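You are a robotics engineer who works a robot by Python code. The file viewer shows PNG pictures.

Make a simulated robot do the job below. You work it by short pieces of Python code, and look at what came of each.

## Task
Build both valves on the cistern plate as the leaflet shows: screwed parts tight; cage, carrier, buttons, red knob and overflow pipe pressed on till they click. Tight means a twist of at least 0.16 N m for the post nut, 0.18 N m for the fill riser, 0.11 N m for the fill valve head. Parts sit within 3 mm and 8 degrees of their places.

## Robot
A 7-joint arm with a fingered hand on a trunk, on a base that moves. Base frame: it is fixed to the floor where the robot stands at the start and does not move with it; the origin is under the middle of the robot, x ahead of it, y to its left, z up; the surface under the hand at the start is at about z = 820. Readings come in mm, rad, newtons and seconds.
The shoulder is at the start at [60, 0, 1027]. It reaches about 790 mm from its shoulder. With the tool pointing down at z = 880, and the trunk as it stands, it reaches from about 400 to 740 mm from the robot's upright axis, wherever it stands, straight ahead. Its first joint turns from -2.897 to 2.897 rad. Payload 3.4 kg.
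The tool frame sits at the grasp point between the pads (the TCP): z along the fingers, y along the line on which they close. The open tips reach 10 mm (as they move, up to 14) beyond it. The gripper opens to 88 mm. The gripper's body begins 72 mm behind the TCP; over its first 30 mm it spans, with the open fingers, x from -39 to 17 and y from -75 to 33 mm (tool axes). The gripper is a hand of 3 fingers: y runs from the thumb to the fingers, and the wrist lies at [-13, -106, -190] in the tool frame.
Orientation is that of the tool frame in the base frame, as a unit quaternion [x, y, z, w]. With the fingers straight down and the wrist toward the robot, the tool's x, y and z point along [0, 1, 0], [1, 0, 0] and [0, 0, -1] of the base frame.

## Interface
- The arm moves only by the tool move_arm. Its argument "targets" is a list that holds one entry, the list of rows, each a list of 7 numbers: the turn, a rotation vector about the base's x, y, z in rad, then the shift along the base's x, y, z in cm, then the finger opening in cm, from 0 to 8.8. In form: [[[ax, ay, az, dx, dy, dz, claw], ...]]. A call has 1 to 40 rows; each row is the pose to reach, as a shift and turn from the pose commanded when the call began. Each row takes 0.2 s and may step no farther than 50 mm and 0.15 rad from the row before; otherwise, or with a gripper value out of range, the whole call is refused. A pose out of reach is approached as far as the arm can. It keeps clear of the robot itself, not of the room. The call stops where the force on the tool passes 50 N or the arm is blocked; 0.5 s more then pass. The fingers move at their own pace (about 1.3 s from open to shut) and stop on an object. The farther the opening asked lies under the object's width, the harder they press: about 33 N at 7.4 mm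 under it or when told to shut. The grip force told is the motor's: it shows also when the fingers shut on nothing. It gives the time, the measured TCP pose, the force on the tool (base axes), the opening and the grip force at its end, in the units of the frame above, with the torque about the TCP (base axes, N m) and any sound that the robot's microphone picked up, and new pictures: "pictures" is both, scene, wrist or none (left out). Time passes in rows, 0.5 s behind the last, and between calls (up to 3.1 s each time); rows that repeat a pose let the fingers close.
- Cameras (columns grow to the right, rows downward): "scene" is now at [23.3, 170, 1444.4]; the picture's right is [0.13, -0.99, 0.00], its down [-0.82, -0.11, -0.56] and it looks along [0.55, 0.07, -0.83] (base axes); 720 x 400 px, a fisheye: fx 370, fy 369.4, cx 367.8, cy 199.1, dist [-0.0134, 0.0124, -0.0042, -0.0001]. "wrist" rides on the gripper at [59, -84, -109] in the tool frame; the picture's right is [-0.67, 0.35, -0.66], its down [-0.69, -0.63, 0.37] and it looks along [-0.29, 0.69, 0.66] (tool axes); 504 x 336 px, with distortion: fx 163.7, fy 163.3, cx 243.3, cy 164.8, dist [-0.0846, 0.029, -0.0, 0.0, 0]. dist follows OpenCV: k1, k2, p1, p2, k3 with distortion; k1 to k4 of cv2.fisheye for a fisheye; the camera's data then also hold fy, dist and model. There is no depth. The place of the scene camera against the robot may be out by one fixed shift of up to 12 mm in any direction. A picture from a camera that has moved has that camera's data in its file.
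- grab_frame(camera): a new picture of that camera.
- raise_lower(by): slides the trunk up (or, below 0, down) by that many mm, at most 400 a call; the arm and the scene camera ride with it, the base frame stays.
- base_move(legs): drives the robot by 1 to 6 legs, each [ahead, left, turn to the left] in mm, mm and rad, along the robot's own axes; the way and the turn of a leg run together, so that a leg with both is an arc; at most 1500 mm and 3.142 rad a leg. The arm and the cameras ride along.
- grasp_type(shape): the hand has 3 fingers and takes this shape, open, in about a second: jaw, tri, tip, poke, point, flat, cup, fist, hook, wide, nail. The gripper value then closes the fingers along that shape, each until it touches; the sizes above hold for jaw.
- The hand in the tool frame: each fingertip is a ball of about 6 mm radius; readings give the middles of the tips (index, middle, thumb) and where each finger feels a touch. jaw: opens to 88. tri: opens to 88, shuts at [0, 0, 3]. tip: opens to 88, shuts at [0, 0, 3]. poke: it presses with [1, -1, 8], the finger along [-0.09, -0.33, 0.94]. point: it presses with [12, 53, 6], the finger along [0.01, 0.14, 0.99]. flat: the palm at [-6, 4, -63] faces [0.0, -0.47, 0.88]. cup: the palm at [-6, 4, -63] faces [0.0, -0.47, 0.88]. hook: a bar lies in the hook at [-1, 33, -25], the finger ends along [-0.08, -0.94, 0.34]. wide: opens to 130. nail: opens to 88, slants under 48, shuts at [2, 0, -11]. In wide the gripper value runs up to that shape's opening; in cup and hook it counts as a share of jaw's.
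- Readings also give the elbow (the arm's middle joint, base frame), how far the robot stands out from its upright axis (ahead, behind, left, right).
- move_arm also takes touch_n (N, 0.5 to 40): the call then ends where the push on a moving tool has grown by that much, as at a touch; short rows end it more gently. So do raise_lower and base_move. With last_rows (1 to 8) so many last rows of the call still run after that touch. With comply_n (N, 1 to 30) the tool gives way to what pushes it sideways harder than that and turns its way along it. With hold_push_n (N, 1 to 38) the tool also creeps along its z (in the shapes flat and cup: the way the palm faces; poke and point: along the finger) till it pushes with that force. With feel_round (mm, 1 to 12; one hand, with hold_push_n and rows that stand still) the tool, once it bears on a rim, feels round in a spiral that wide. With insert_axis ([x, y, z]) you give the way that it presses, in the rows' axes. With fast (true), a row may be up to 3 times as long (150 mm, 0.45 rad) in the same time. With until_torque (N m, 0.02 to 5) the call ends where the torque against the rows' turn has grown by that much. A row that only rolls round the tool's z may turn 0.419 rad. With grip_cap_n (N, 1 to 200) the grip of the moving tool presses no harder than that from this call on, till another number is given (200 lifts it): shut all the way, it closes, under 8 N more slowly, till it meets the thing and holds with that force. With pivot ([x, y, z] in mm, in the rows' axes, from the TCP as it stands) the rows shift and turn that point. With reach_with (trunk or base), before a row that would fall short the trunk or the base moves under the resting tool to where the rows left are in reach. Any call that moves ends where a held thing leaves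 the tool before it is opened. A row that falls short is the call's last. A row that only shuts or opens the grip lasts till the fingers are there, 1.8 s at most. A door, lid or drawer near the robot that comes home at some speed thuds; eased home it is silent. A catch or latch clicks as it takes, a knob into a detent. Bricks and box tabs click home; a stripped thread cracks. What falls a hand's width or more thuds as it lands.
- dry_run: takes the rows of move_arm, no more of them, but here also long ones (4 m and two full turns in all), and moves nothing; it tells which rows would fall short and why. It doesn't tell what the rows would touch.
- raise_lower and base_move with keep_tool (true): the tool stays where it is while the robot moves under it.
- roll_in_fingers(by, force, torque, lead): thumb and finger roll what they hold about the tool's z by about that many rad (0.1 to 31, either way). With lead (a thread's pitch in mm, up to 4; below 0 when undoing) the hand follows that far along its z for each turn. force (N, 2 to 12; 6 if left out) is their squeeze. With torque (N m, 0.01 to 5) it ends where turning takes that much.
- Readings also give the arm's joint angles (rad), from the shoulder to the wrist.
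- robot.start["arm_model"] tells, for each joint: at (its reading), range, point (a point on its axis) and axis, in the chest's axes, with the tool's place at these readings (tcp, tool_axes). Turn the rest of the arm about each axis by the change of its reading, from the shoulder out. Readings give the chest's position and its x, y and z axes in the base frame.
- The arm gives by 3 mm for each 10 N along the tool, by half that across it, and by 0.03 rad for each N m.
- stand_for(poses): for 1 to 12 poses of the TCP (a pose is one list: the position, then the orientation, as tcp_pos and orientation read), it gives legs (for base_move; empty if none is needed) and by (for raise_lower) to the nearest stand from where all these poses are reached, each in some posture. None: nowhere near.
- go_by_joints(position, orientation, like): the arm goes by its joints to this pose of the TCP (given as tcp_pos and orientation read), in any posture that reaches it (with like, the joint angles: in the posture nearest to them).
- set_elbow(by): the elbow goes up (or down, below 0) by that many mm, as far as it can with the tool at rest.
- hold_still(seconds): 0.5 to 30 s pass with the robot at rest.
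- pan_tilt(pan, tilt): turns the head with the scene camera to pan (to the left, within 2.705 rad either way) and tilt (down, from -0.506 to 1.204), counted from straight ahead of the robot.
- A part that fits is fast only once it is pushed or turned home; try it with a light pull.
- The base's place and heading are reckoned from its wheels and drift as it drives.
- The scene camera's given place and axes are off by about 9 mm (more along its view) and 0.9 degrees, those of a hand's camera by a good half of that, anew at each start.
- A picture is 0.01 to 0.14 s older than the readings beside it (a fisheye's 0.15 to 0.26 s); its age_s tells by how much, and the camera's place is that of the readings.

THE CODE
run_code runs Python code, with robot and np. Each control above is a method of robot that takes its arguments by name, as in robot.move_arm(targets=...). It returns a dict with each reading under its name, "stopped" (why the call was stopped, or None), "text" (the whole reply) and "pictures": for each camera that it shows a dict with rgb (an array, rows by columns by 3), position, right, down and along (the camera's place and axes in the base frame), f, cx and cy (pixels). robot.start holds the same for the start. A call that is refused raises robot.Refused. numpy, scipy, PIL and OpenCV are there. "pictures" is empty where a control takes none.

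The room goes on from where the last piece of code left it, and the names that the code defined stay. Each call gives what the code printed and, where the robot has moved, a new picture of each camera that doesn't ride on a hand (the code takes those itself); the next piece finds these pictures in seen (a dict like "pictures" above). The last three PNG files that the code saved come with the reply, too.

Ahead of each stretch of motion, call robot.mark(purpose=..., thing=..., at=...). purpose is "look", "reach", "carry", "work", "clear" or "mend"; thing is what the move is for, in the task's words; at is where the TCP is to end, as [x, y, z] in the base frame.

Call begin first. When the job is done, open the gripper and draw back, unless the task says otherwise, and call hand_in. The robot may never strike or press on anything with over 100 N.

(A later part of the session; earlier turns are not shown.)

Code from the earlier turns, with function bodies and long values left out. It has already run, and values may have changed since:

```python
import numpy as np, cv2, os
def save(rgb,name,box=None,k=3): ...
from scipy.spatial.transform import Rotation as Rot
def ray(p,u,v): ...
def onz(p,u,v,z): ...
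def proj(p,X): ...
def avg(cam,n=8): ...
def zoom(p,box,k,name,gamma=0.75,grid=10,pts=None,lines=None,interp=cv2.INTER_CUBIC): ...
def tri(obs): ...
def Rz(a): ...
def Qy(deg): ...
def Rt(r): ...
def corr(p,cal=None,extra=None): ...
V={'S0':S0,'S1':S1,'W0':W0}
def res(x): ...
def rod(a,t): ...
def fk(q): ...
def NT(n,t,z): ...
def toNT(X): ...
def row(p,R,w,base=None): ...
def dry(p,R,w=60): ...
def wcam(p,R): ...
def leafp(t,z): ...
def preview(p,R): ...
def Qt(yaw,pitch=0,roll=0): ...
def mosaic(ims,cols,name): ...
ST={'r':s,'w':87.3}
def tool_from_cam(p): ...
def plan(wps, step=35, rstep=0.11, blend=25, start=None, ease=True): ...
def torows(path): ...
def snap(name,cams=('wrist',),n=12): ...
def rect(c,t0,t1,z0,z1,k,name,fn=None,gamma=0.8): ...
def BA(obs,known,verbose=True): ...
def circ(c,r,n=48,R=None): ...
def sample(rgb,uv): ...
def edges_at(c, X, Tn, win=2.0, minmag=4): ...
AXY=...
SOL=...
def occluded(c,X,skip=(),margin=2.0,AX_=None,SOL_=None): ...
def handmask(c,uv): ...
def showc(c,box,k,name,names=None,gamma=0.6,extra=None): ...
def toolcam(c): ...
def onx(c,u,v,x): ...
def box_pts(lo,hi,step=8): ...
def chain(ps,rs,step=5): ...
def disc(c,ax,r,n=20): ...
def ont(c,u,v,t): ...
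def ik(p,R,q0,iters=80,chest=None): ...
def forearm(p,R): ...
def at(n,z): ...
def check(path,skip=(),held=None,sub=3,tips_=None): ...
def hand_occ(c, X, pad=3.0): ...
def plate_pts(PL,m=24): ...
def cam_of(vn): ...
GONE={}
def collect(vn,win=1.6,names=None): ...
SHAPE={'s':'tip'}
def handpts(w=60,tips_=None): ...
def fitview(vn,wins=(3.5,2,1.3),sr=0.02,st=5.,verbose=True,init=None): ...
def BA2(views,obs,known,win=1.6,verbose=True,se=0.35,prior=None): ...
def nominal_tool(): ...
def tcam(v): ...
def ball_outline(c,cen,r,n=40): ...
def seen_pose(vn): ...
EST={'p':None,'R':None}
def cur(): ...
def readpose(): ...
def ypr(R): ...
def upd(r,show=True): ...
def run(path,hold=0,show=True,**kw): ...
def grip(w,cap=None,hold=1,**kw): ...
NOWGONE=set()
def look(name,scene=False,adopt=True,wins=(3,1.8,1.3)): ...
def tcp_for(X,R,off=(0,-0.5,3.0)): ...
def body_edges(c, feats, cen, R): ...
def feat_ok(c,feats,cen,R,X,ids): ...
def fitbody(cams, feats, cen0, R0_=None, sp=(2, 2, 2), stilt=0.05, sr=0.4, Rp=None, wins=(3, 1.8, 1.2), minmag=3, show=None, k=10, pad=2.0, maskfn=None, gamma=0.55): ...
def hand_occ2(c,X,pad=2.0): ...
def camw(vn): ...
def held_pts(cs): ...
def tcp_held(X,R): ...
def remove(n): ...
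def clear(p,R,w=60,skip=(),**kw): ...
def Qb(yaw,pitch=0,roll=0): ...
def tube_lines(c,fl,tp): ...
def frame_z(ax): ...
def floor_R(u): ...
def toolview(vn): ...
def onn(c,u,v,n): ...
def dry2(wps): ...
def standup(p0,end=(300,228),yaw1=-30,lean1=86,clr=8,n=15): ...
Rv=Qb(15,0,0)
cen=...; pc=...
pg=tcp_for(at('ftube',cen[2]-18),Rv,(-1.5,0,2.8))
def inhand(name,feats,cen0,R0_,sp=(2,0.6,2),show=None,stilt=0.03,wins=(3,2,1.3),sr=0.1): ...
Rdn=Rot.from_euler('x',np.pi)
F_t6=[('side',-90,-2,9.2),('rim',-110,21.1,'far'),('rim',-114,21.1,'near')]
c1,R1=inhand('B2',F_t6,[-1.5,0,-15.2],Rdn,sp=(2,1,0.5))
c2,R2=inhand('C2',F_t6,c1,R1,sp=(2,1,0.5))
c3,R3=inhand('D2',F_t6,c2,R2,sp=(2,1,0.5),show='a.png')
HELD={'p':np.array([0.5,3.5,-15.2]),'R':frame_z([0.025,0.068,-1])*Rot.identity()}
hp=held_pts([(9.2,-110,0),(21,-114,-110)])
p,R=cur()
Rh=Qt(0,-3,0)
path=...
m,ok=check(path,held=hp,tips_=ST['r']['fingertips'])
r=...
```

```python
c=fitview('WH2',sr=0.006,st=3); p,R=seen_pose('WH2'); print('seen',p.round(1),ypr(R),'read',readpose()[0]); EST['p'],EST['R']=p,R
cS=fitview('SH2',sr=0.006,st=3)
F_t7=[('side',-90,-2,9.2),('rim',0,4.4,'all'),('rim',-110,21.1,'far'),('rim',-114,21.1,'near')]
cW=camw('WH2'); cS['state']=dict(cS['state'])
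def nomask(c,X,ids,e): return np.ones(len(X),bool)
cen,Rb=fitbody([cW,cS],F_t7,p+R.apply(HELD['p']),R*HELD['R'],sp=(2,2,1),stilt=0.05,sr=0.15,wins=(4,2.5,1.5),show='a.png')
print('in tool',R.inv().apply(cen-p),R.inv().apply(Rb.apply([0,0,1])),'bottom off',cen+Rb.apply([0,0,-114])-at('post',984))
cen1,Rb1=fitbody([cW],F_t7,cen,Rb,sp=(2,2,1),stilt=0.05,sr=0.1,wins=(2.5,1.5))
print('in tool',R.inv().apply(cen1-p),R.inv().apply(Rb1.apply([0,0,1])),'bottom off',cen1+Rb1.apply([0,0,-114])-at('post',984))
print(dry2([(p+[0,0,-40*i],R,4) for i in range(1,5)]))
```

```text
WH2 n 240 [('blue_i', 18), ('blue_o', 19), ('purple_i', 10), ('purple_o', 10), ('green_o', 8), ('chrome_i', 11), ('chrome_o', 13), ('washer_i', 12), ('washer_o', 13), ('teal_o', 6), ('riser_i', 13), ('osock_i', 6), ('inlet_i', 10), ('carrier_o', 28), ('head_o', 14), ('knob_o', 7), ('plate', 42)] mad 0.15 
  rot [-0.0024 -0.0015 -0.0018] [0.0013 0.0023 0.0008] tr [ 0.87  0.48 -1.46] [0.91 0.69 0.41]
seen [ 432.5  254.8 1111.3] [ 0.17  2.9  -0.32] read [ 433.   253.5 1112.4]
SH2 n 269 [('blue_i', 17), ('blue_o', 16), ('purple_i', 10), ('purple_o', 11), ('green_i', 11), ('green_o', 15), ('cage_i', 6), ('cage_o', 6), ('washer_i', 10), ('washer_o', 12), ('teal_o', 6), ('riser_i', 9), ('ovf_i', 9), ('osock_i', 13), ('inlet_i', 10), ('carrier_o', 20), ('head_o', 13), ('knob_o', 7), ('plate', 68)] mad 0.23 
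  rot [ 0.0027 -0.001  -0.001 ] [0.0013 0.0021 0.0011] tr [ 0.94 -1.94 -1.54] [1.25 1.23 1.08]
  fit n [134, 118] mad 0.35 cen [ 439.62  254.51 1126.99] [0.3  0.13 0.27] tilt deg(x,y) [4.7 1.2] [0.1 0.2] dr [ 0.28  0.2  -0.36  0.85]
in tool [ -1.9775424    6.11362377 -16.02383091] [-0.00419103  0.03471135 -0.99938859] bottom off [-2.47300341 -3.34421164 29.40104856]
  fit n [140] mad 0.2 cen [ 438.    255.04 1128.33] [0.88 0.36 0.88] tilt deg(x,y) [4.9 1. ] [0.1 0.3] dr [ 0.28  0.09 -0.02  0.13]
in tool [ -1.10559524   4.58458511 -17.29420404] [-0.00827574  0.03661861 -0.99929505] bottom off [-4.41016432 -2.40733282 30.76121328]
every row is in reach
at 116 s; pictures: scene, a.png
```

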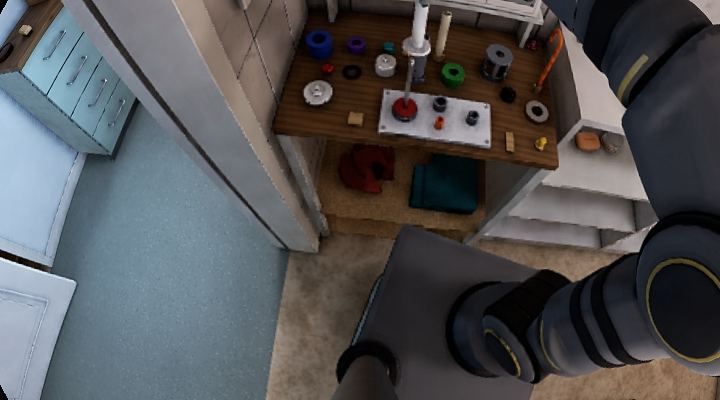

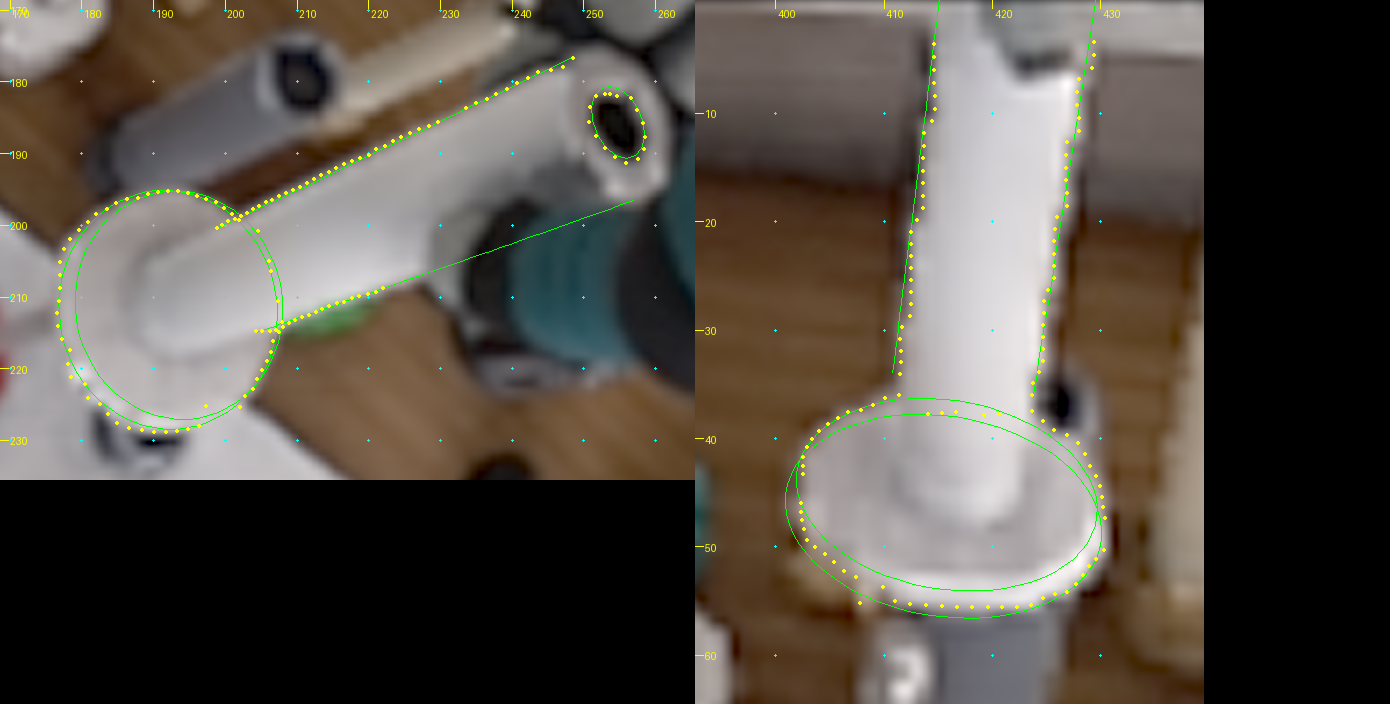

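```python
p,R=cur()
r=run(plan([(p+[3.4,2.9,-22],R,4)],step=7,ease=False),hold=2)
def both(name,feats,cen0,R0_,sp=(2,2,1),stilt=0.05,sr=0.3,wins=(3,2,1.3),show='a.png',scene=True):
    c=look(name,scene=scene); cs=[camw('W'+name)]
    if scene: cs.append(fitview('S'+name,sr=0.004,st=2,verbose=False))
    return fitbody(cs,feats,cen0,R0_,sp=sp,stilt=stilt,sr=sr,wins=wins,show=show),cs
(cen,Rb),cs=both('I2',F_t7,(cen+cen1)/2+[3.4,2.9,-22],Rb)
p,R=cur(); print('in tool',R.inv().apply(cen-p),'bottom off',cen+Rb.apply([0,0,-114])-at('post',984))
for dz in (-2,0,2,4):
    for cc in cs:
        c1,R1=fitbody([cc],[('rim',-110,21.1,'far'),('rim',-114,21.1,'near')],cen+[0,0,dz],Rb,sp=(3,3,0.01),stilt=0.0001,sr=1,wins=(3,2,1.3)); print(dz,cc['model'],(c1+R1.apply([0,0,-114])-at('post',984)).round(2))
zoom(cs[1],(385,15,445,125),9,'b.png',gamma=0.8,lines=[proj(cs[1],circ(at('post',z),4,24)) for z in (984,950,900,846)])
```

```text
t 117.6 stop: None | tcp [ 434.8  256.3 1089.7] ypr [0.21 2.93 0.01] F [-0.7, 0.2, -0.4] T [0.01, 0.01, 0.04] w 10.5 g 4.0
   > mean force: [0.33, -0.13, -0.53]
   > touch: [[4.3, 9.4, 2.2], -, [2.1, -6.7, 3.0]]
   > joints allow a turn about the tool's z of: [1.571, 0.0]
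   q [-0.88, -0.061, -0.143, 1.751, 2.791, -0.949, -2.505] chest z 1025.0 tips [[5.3, 13.4, 3.1], [-8.4, 11.0, 2.3], [0.7, -12.5, 3.6]]
   read-est [-1.1 -1.4  0.4] [0.0055 0.0019 0.0005]
WI2 n 240 [('blue_i', 19), ('blue_o', 19), ('purple_i', 10), ('purple_o', 12), ('chrome_i', 12), ('chrome_o', 13), ('washer_i', 13), ('washer_o', 15), ('teal_o', 6), ('riser_i', 14), ('osock_i', 10), ('inlet_i', 6), ('carrier_o', 30), ('head_o', 14), ('knob_o', 7), ('plate', 40)] mad 0.15 
  rot [-0.004  -0.0023 -0.0015] [0.0012 0.0018 0.0008] tr [ 0.42  1.48 -2.01] [0.68 0.6  0.34]
  seen [ 436.2  257.2 1088.2] [ 0.15  2.96 -0.38] seen-est [ 0.35 -0.46 -1.06] [-0.0011  0.0007 -0.0003] seen-read [ 1.4  0.9 -1.5]
  fit n [132, 117] mad 0.19 cen [ 440.41  258.38 1106.5 ] [0.25 0.11 0.22] tilt deg(x,y) [3.5 0.8] [0.1 0.1] dr [ 0.15  0.07 -0.24  0.37]
in tool [  0.04233539   3.40320092 -18.48276979] bottom off [0.83586004 1.16597109 8.72090833]
  fit n [59] mad 0.15 cen [ 440.58  258.11 1104.5 ] [0.21 0.12 0.01] tilt deg(x,y) [3.5 0.8] [0. 0.] dr [0.21 0.36]
-2 radial [1.01 0.9  6.72]
  fit n [58] mad 0.18 cen [ 442.98  258.62 1104.5 ] [0.3  0.14 0.01] tilt deg(x,y) [3.5 0.8] [0. 0.] dr [-0.43  0.29]
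-2 fisheye [3.41 1.41 6.72]
  fit n [59] mad 0.15 cen [ 439.74  258.5  1106.5 ] [0.21 0.12 0.01] tilt deg(x,y) [3.5 0.8] [0. 0.] dr [0.01 0.16]
0 radial [0.17 1.29 8.72]
  fit n [58] mad 0.17 cen [ 441.1   258.26 1106.5 ] [0.3  0.14 0.01] tilt deg(x,y) [3.5 0.8] [0. 0.] dr [-0.54  0.19]
0 fisheye [1.53 1.05 8.72]
  fit n [58] mad 0.14 cen [ 438.97  258.86 1108.5 ] [0.2  0.11 0.01] tilt deg(x,y) [3.5 0.8] [0. 0.] dr [-0.2  0. ]
2 radial [-0.61  1.65 10.72]
  fit n [58] mad 0.18 cen [ 439.23  257.91 1108.5 ] [0.3  0.14 0.01] tilt deg(x,y) [3.5 0.8] [0. 0.] dr [-0.65  0.1 ]
2 fisheye [-0.34  0.7  10.72]
  fit n [58] mad 0.14 cen [ 438.13  259.25 1110.5 ] [0.2  0.11 0.01] tilt deg(x,y) [3.5 0.8] [0. 0.] dr [-0.41 -0.2 ]
4 radial [-1.44  2.04 12.72]
  fit n [58] mad 0.18 cen [ 437.35  257.56 1110.5 ] [0.3  0.14 0.01] tilt deg(x,y) [3.5 0.8] [0. 0.] dr [-0.76  0.01]
4 fisheye [-2.22  0.35 12.72]
at 118 s; pictures: scene, a.png, b.png
```

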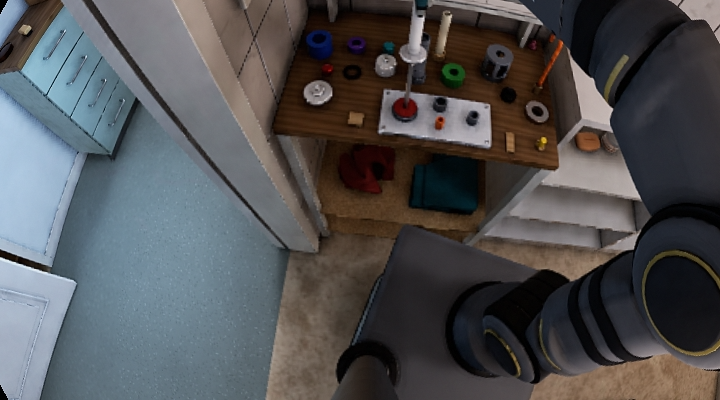

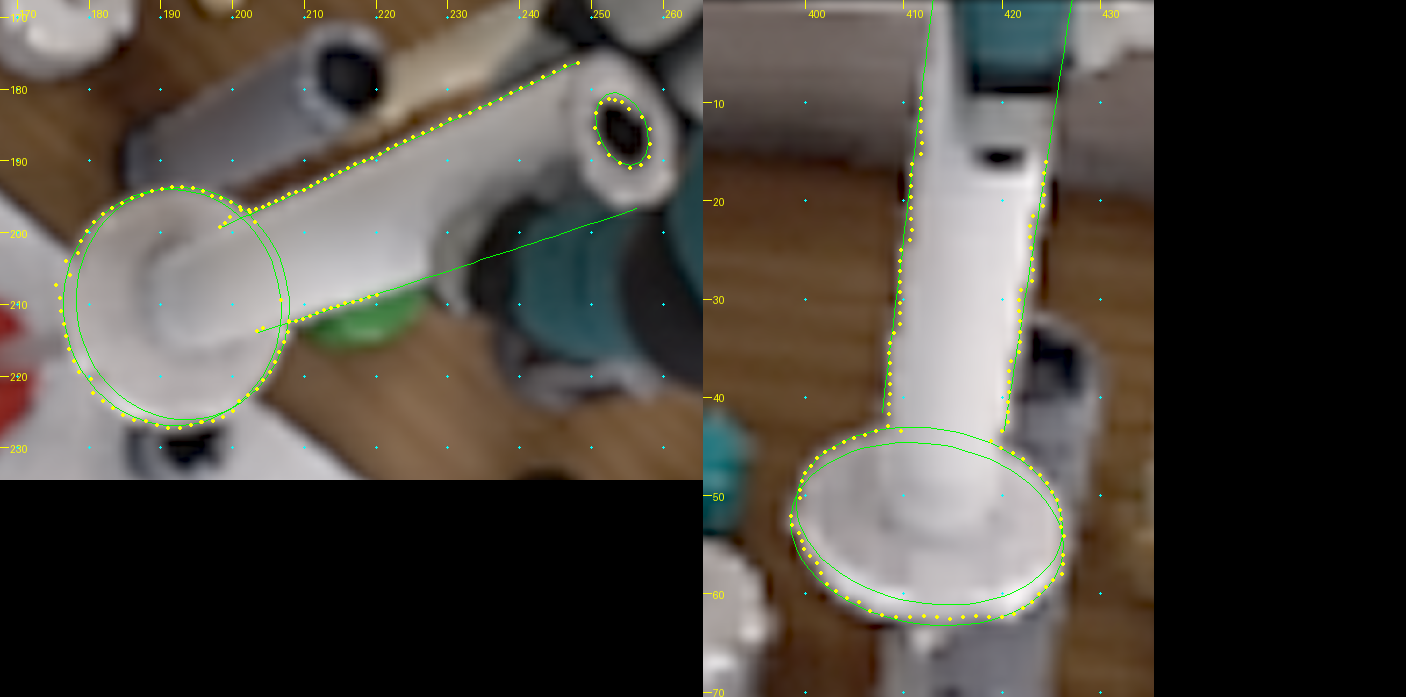

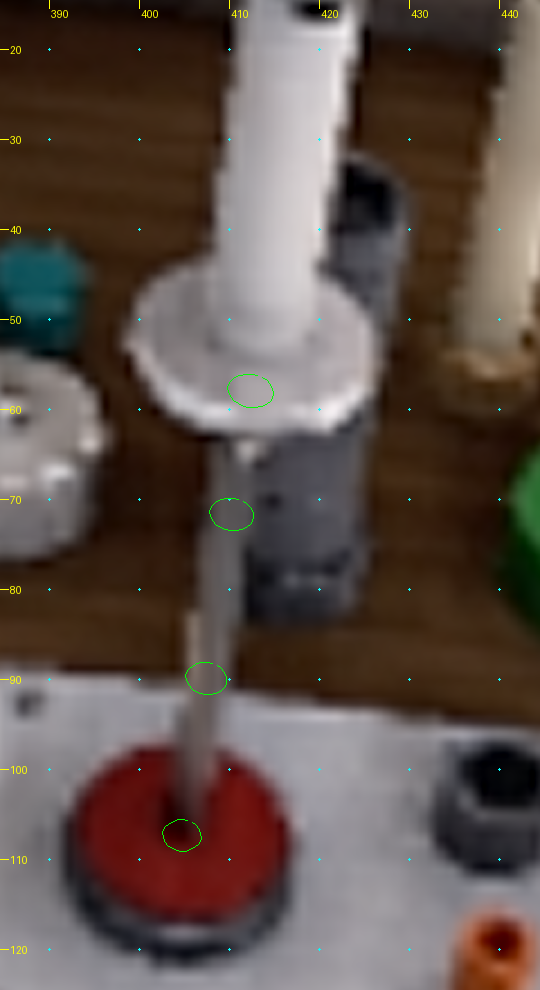

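```python
p,R=cur(); o=np.array([-0.2,-0.6,0])
r=run(plan([(p+o+[0,0,-3],R,4),(p+o+[0,0,-14],R,4),(p+o+[-0.6,0,-19],R,4)],step=2.5,ease=False,blend=0),touch_n=1.5)
if not r['stopped']: pass
(cen,Rb),cs=both('J2',F_t7,cen+(readpose()[0]-np.array(V['WI2']['state']['tcp_pos'])),Rb,wins=(4,2.5,1.3))
p,R=cur(); print('in tool',R.inv().apply(cen-p),'bottom off',cen+Rb.apply([0,0,-114])-at('post',984))
```

```text
t 119.8 stop: None | tcp [ 435.   256.2 1070.9] ypr [0.21 2.93 0.01] F [-0.1, -0.5, -0.5] T [-0.04, 0.01, 0.0] w 10.5 g 4.2
   > touch: [[4.3, 9.3, 2.9], -, [1.9, -6.7, 2.9]]
   > joints allow a turn about the tool's z of: [1.571, 0.0]
   q [-0.878, -0.059, -0.14, 1.806, 2.775, -0.894, -2.477] chest z 1025.0 tips [[5.3, 13.4, 3.1], [-8.4, 11.0, 2.3], [0.7, -12.5, 3.6]]
   read-est [-0.4 -0.4  1.7] [0.0066 0.0011 0.0008]
WJ2 n 247 [('blue_i', 20), ('blue_o', 20), ('purple_i', 10), ('purple_o', 12), ('chrome_i', 12), ('chrome_o', 14), ('washer_i', 13), ('washer_o', 14), ('teal_o', 6), ('riser_i', 14), ('osock_i', 11), ('inlet_i', 7), ('carrier_o', 31), ('head_o', 14), ('knob_o', 8), ('plate', 41)] mad 0.15 
  rot [-0.0029 -0.0035 -0.0037] [0.0011 0.0019 0.0007] tr [-0.31 -0.1  -0.15] [0.66 0.54 0.33]
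  seen [ 435.2  257.  1070.4] [ 0.14  2.79 -0.27] seen-est [-0.16  0.38  1.17] [ 0.0025 -0.0024 -0.0002] seen-read [ 0.2  0.8 -0.5]
  fit n [128, 119] mad 0.19 cen [ 439.72  258.1  1088.26] [0.26 0.11 0.23] tilt deg(x,y) [3.5 0.9] [0.1 0.1] dr [ 0.15  0.14 -0.1   0.35]
in tool [ -0.04263018   3.72635398 -18.0827281 ] bottom off [ 0.17599734  0.68848257 -9.51195157]
at 120 s; pictures: scene, a.png
```

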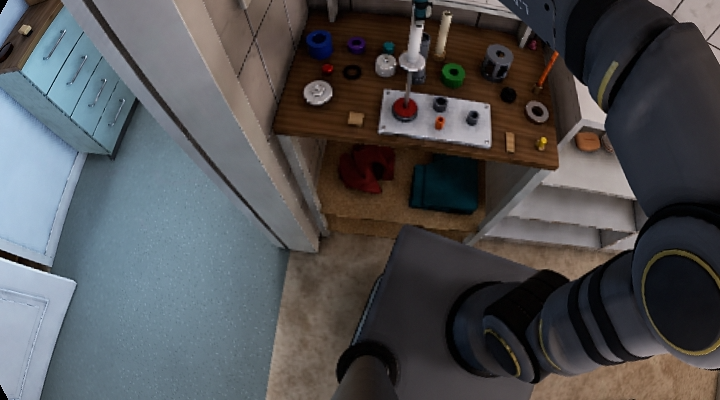

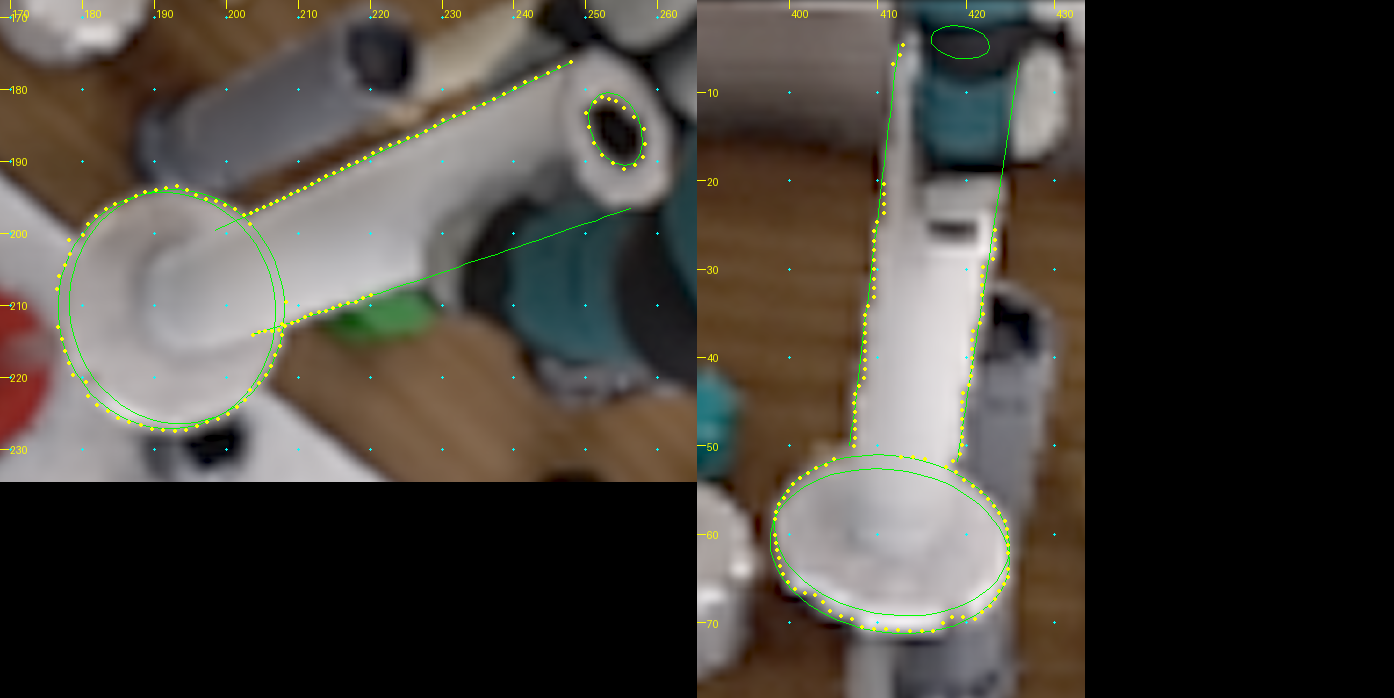

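```python
p,R=cur(); ax=Rb.apply([0,0,1]); bot=cen-ax*114; dR=Rot.from_rotvec(np.cross(ax,[0,0,1])); 
piv=np.array([AXY['post'][0]+0.1,AXY['post'][1]+0.5,bot[2]]); p1=piv+dR.apply(p-bot); R1=dR*R; print(p1-p,ypr(R1))
path=plan([(p1+[0,0,-7],R1,4)],step=3,ease=False); path+=plan([(p1+[0,0,-(bot[2]-845.3)-1.5],R1,4)],step=5,ease=False,start=path[-1][:2])
print(len(path),dry2(path))
r=run(path,touch_n=3)
c=look('K2',scene=True); p,R=cur()
cen,Rb=fitbody([camw('WK2')],F_t7,at('post',959.3),None,sp=(0.5,0.5,5),stilt=0.005,sr=0.2,wins=(4,2.5,1.3),show='a.png'); print(R.inv().apply(cen-p))
```

```text
[-5.86758049 -1.77218045 -0.02917788] [ 0.15 -0.79 -0.12]
29 every row is in reach
t 126.4 stop: stopped in row 29: the force on the tool changed by as much as was asked; the commanded pose now lies on the row's line, as far along as the tool got | tcp [429.2 254.4 945.7] ypr [ 0.21 -0.41  0.03] F [0.1, 0.2, -1.2] T [0.0, -0.04, 0.02] w 11.7 g 3.9
   > touch: [[4.1, 8.9, 2.6], -, [1.4, -6.4, 2.9]]
   > joints allow a turn about the tool's z of: [5.585, -0.175]
   > stopped in row 29: the force on the tool changed by as much as was asked; the commanded pose now lies on the row's line, as far along as the tool got
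   q [-0.848, 0.023, -0.094, 2.162, 2.428, -0.476, -2.053] chest z 1024.9 tips [[5.3, 13.4, 3.1], [-8.4, 11.0, 2.3], [0.7, -12.5, 3.6]]
WK2 n 256 [('blue_i', 24), ('blue_o', 24), ('purple_i', 12), ('purple_o', 13), ('chrome_i', 15), ('chrome_o', 16), ('washer_i', 14), ('washer_o', 18), ('teal_o', 8), ('osock_i', 9), ('inlet_i', 7), ('carrier_o', 35), ('head_o', 17), ('knob_o', 10), ('plate', 34)] mad 0.19 
  rot [ 0.0005 -0.0007 -0.0011] [0.0008 0.0013 0.0007] tr [ 1.97 -1.04 -0.34] [0.3  0.36 0.23]
  seen [430.1 253.2 944. ] [ 0.31 -0.37  0.04] seen-est [ 0.92 -1.19 -1.67] [-0.0001  0.0007  0.0017] seen-read [ 0.9 -1.2 -1.7]
  fit n [129] mad 0.24 cen [432.75 254.79 959.73] [0.48 0.2  0.51] tilt deg(x,y) [-1.   0.5] [0.1 0.2] dr [0.18 0.48 0.07 0.09]
[  0.95683194   3.02095257 -15.67982008]
at 126 s; pictures: scene, a.png
```

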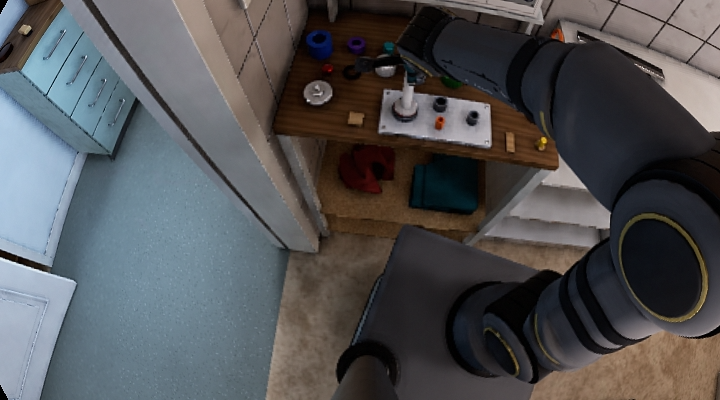

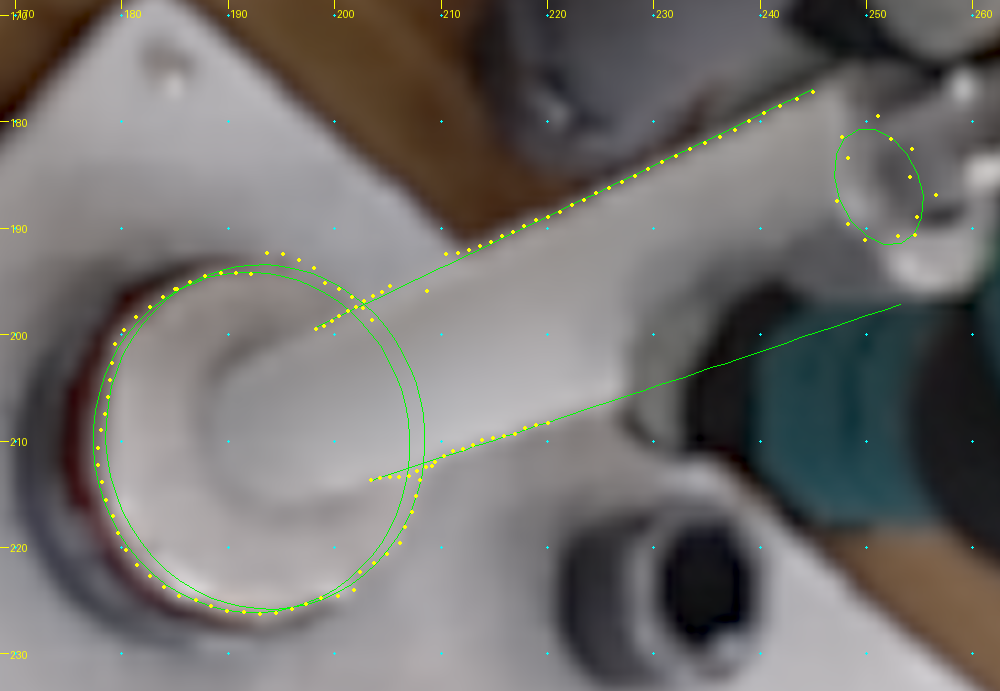

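```python
AXY['piston']=AXY['post']; SOL['piston']=[(9.3,845,960.5),(21,845,850)]
ims=[]
for vn,k in (('S0',14),('WA',9),('WB',11),('WJ',10),('WK',12),('SH2',13)):
    c=cam_of(vn); m=proj(c,at('cage',853))[0].round(); hw=int(255/k)
    Ls=[proj(c,[at('cage',884),at('cage',884)+NT(29*np.cos(a),29*np.sin(a),0),at('cage',821)+NT(29*np.cos(a),29*np.sin(a),0)]) for a in (np.pi,np.pi/2)]
    ims.append(zoom(c,(m[0]-hw,m[1]-hw,m[0]+hw,m[1]+hw),k,None,gamma=0.5,lines=Ls,grid=0))
mosaic(ims,3,'a.png')
SHAPE['s']='tip'
for yaw in (15,0,-15,-30,-45,-60):
    R=Qt(yaw,0,28); print(yaw,clear(tcp_for(at('cage',878),R),R,72,skip=('cage',)),clear(tcp_for(at('post',889),R),R,58))
SHAPE['s']='jaw'
```

```text
15 ([('hook2', -11.5), ('hookbase', -1.9), ('ledge', -1.6)], 472) ([('piston', 9.2), ('post', 14.5), ('seat', 39.8)], 311)
0 ([('hookbase', -0.3), ('hook2', 2.6), ('ledge', 14.2)], 437) ([('piston', 9.2), ('post', 14.5), ('riser', 39.5)], 286)
-15 ([('hookbase', 11.7), ('hook2', 12.5), ('ledge', 21.2)], 408) ([('piston', 9.2), ('post', 14.5), ('seat', 39.8)], 274)
-30 ([('hookbase', 17.6), ('hook2', 17.8), ('ledge', 27.0)], 389) ([('piston', 9.2), ('post', 14.5), ('seat', 39.8)], 277)
-45 ([('hookbase', 20.1), ('hook2', 27.5), ('ledge', 33.7)], 382) ([('piston', 9.2), ('post', 14.5), ('osock', 39.0)], 294)
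-60 ([('hookbase', 31.5), ('hook2', 39.0), ('green', 40.4)], 389) ([('piston', 9.2), ('post', 14.5), ('osock', 35.8)], 323)
at 126 s; pictures: a.png
```

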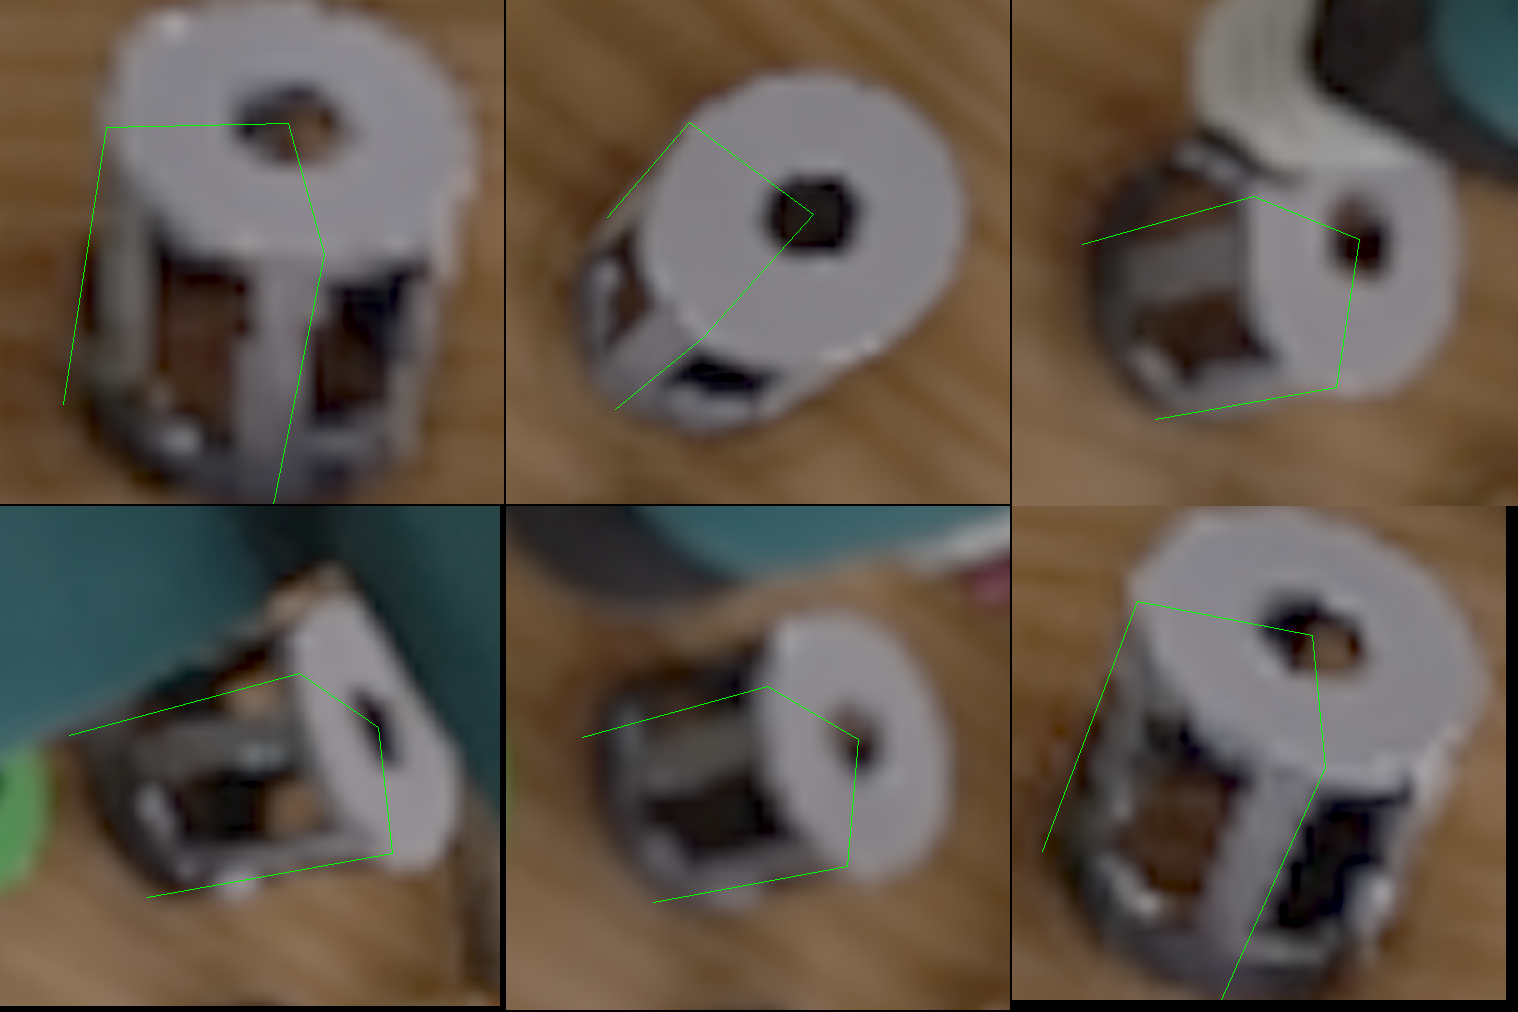

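```python
SHAPE['s']='tip'; p,R=cur()
for yp,yq in ((-70,-45),(-70,-30),(-10,-15),(-10,-30)):
    Rg=Qt(yp,0,28); Rq=Qt(yq,0,28); pg=tcp_for(at('cage',877),Rg)
    seq=[(p+[0,0,70],R,40),(pg+[-20,10,130],Rg,72),(pg,Rg,72),(pg+[-20,10,170],Rg,50),(tcp_for(at('post',1052),Rq),Rq,50),(tcp_for(at('post',970),Rq),Rq,50),(tcp_for(at('post',885),Rq),Rq,50)]
    print(yp,yq,clear(pg,Rg,72,skip=('cage',)),dry2(seq))
SHAPE['s']='jaw'
```

```text
-70 -45 ([('green', 39.4), ('hookbase', 42.0), ('hook2', 45.3)], 400) every row is in reach
-70 -30 ([('green', 39.4), ('hookbase', 42.0), ('hook2', 45.3)], 400) every row is in reach
-10 -15 ([('hookbase', 8.4), ('hook2', 10.4), ('ledge', 19.9)], 417) every row is in reach
-10 -30 ([('hookbase', 8.4), ('hook2', 10.4), ('ledge', 19.9)], 417) every row is in reach
at 126 s; pictures: scene
```

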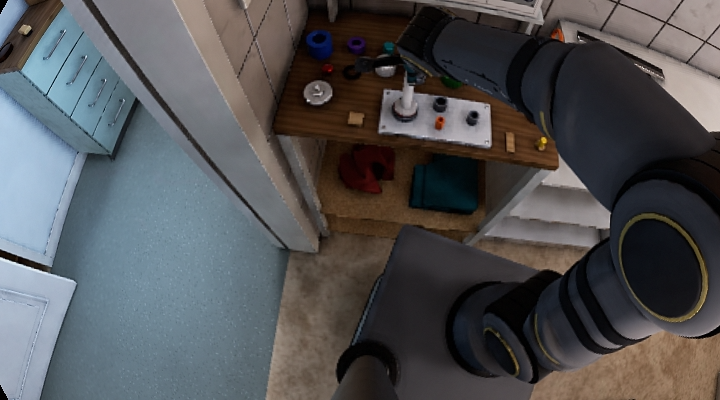

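```python
p,R=cur(); robot.mark(purpose='clear',thing='white tube',at=list(p+[0,0,70]))
run([(p,R,36)],hold=0)
Rg=Qt(-70,0,28); pg=tcp_for(at('cage',877),Rg,(0.3,2,2.8)); pre=pg+[0,0,48]
path=plan([(p+[0,0,72],R,40),(NT(560,30,1030),Qt(-42,0,17),60),(pre+[0,0,25],Rg,76),(pre,Rg,80)],blend=22,step=36,rstep=0.13)
m,ok=check(path)
if ok and m>3:
    robot.mark(purpose='reach',thing='cage',at=list(pg))
    run(path); upd(robot.grasp_type(shape='tip')); SHAPE['s']='tip'; ST['w']=88
    upd(robot.pan_tilt(pan=0.2,tilt=0.92),show=False)
    c=look('L2',scene=True); showc(c,(0,0,504,336),3,'b.png')
    F_cage=[('rim',0,9.4,'all'),('rim',0,28.9,'far'),('rim',-63,28.9,'near')]
    cen,Rb=fitbody([camw('WL2')],F_cage,at('cage',884),None,sp=(3,3,0.5),stilt=0.002,show='a.png')
```

```text
t 128.0 stop: None | tcp [429.1 254.5 946.2] ypr [ 0.21 -0.43  0.2 ] F [-0.3, -0.1, 0.1] T [-0.02, 0.0, -0.02] w 34.2 g 0.0
   > mean force: [0.4, 0.16, -0.12]
   > joints allow a turn about the tool's z of: [5.585, -0.175]
   q [-0.848, 0.023, -0.094, 2.161, 2.429, -0.478, -2.054] chest z 1025.0 tips [[5.0, 22.9, 3.1], [-9.9, 23.5, 3.3], [-0.4, -24.8, 2.6]]
   read-est [-1.   1.3  2.2] [ 0.003  -0.0004 -0.0017]
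rows 15 D 334 407 [('piston', (6.2, 0)), ('post', (11.1, 0)), ('ledge', (23.6, 13)), ('leaf0', (30.1, 13)), ('cage', (33.6, 14))] | every row is in reach
t 131.7 stop: None | tcp [613.6 111.2 928.9] ypr [-69.91  -0.03  27.98] F [-0.3, 0.8, 0.3] T [0.0, 0.0, 0.02] w 79.6 g 0.0
   > joints allow a turn about the tool's z of: [4.887, -0.349]
   q [-0.723, 0.431, -0.412, 1.826, 2.26, -0.51, -0.887] chest z 1025.1 tips [[5.1, 46.5, 3.4], [-9.4, 46.7, 3.9], [-0.2, -46.1, 1.7]]
   read-est [-0.  -0.3  1.6] [-0.0007  0.0001  0.0016]
t 132.6 stop: None | tcp [613.6 111.3 929. ] ypr [-69.91  -0.03  27.98] F [-0.8, -0.3, -0.1] T [-0.01, -0.03, 0.02] w 87.1 g 0.1
   q [-0.723, 0.431, -0.412, 1.826, 2.26, -0.51, -0.888] chest z 1025.1 tips [[0.0, 48.2, 1.5], [-8.5, -2.8, -35.5], [0.1, -50.0, 0.8]]
WL2 n 150 [('green_i', 24), ('green_o', 32), ('cage_i', 16), ('cage_o', 25), ('chrome_i', 18), ('chrome_o', 15), ('ovf_i', 9), ('plate', 11)] mad 0.23 
  rot [-0.005  -0.0102 -0.0018] [0.0014 0.0014 0.0008] tr [ 1.23  2.6  -0.19] [0.28 0.28 0.26]
  seen [616.3 113.1 928.4] [-70.01  -0.78  28.39] seen-est [2.65 1.55 1.09] [-0.0077 -0.0131 -0.0001] seen-read [ 2.7  1.8 -0.6]
  fit n [49] mad 0.18 cen [615.93 110.61 883.85] [0.25 0.26 0.52] tilt deg(x,y) [-0.  0.] [0.1 0.1] dr [ 0.29 -0.13 -2.52]
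at 134 s; pictures: scene, b.png, a.png
```

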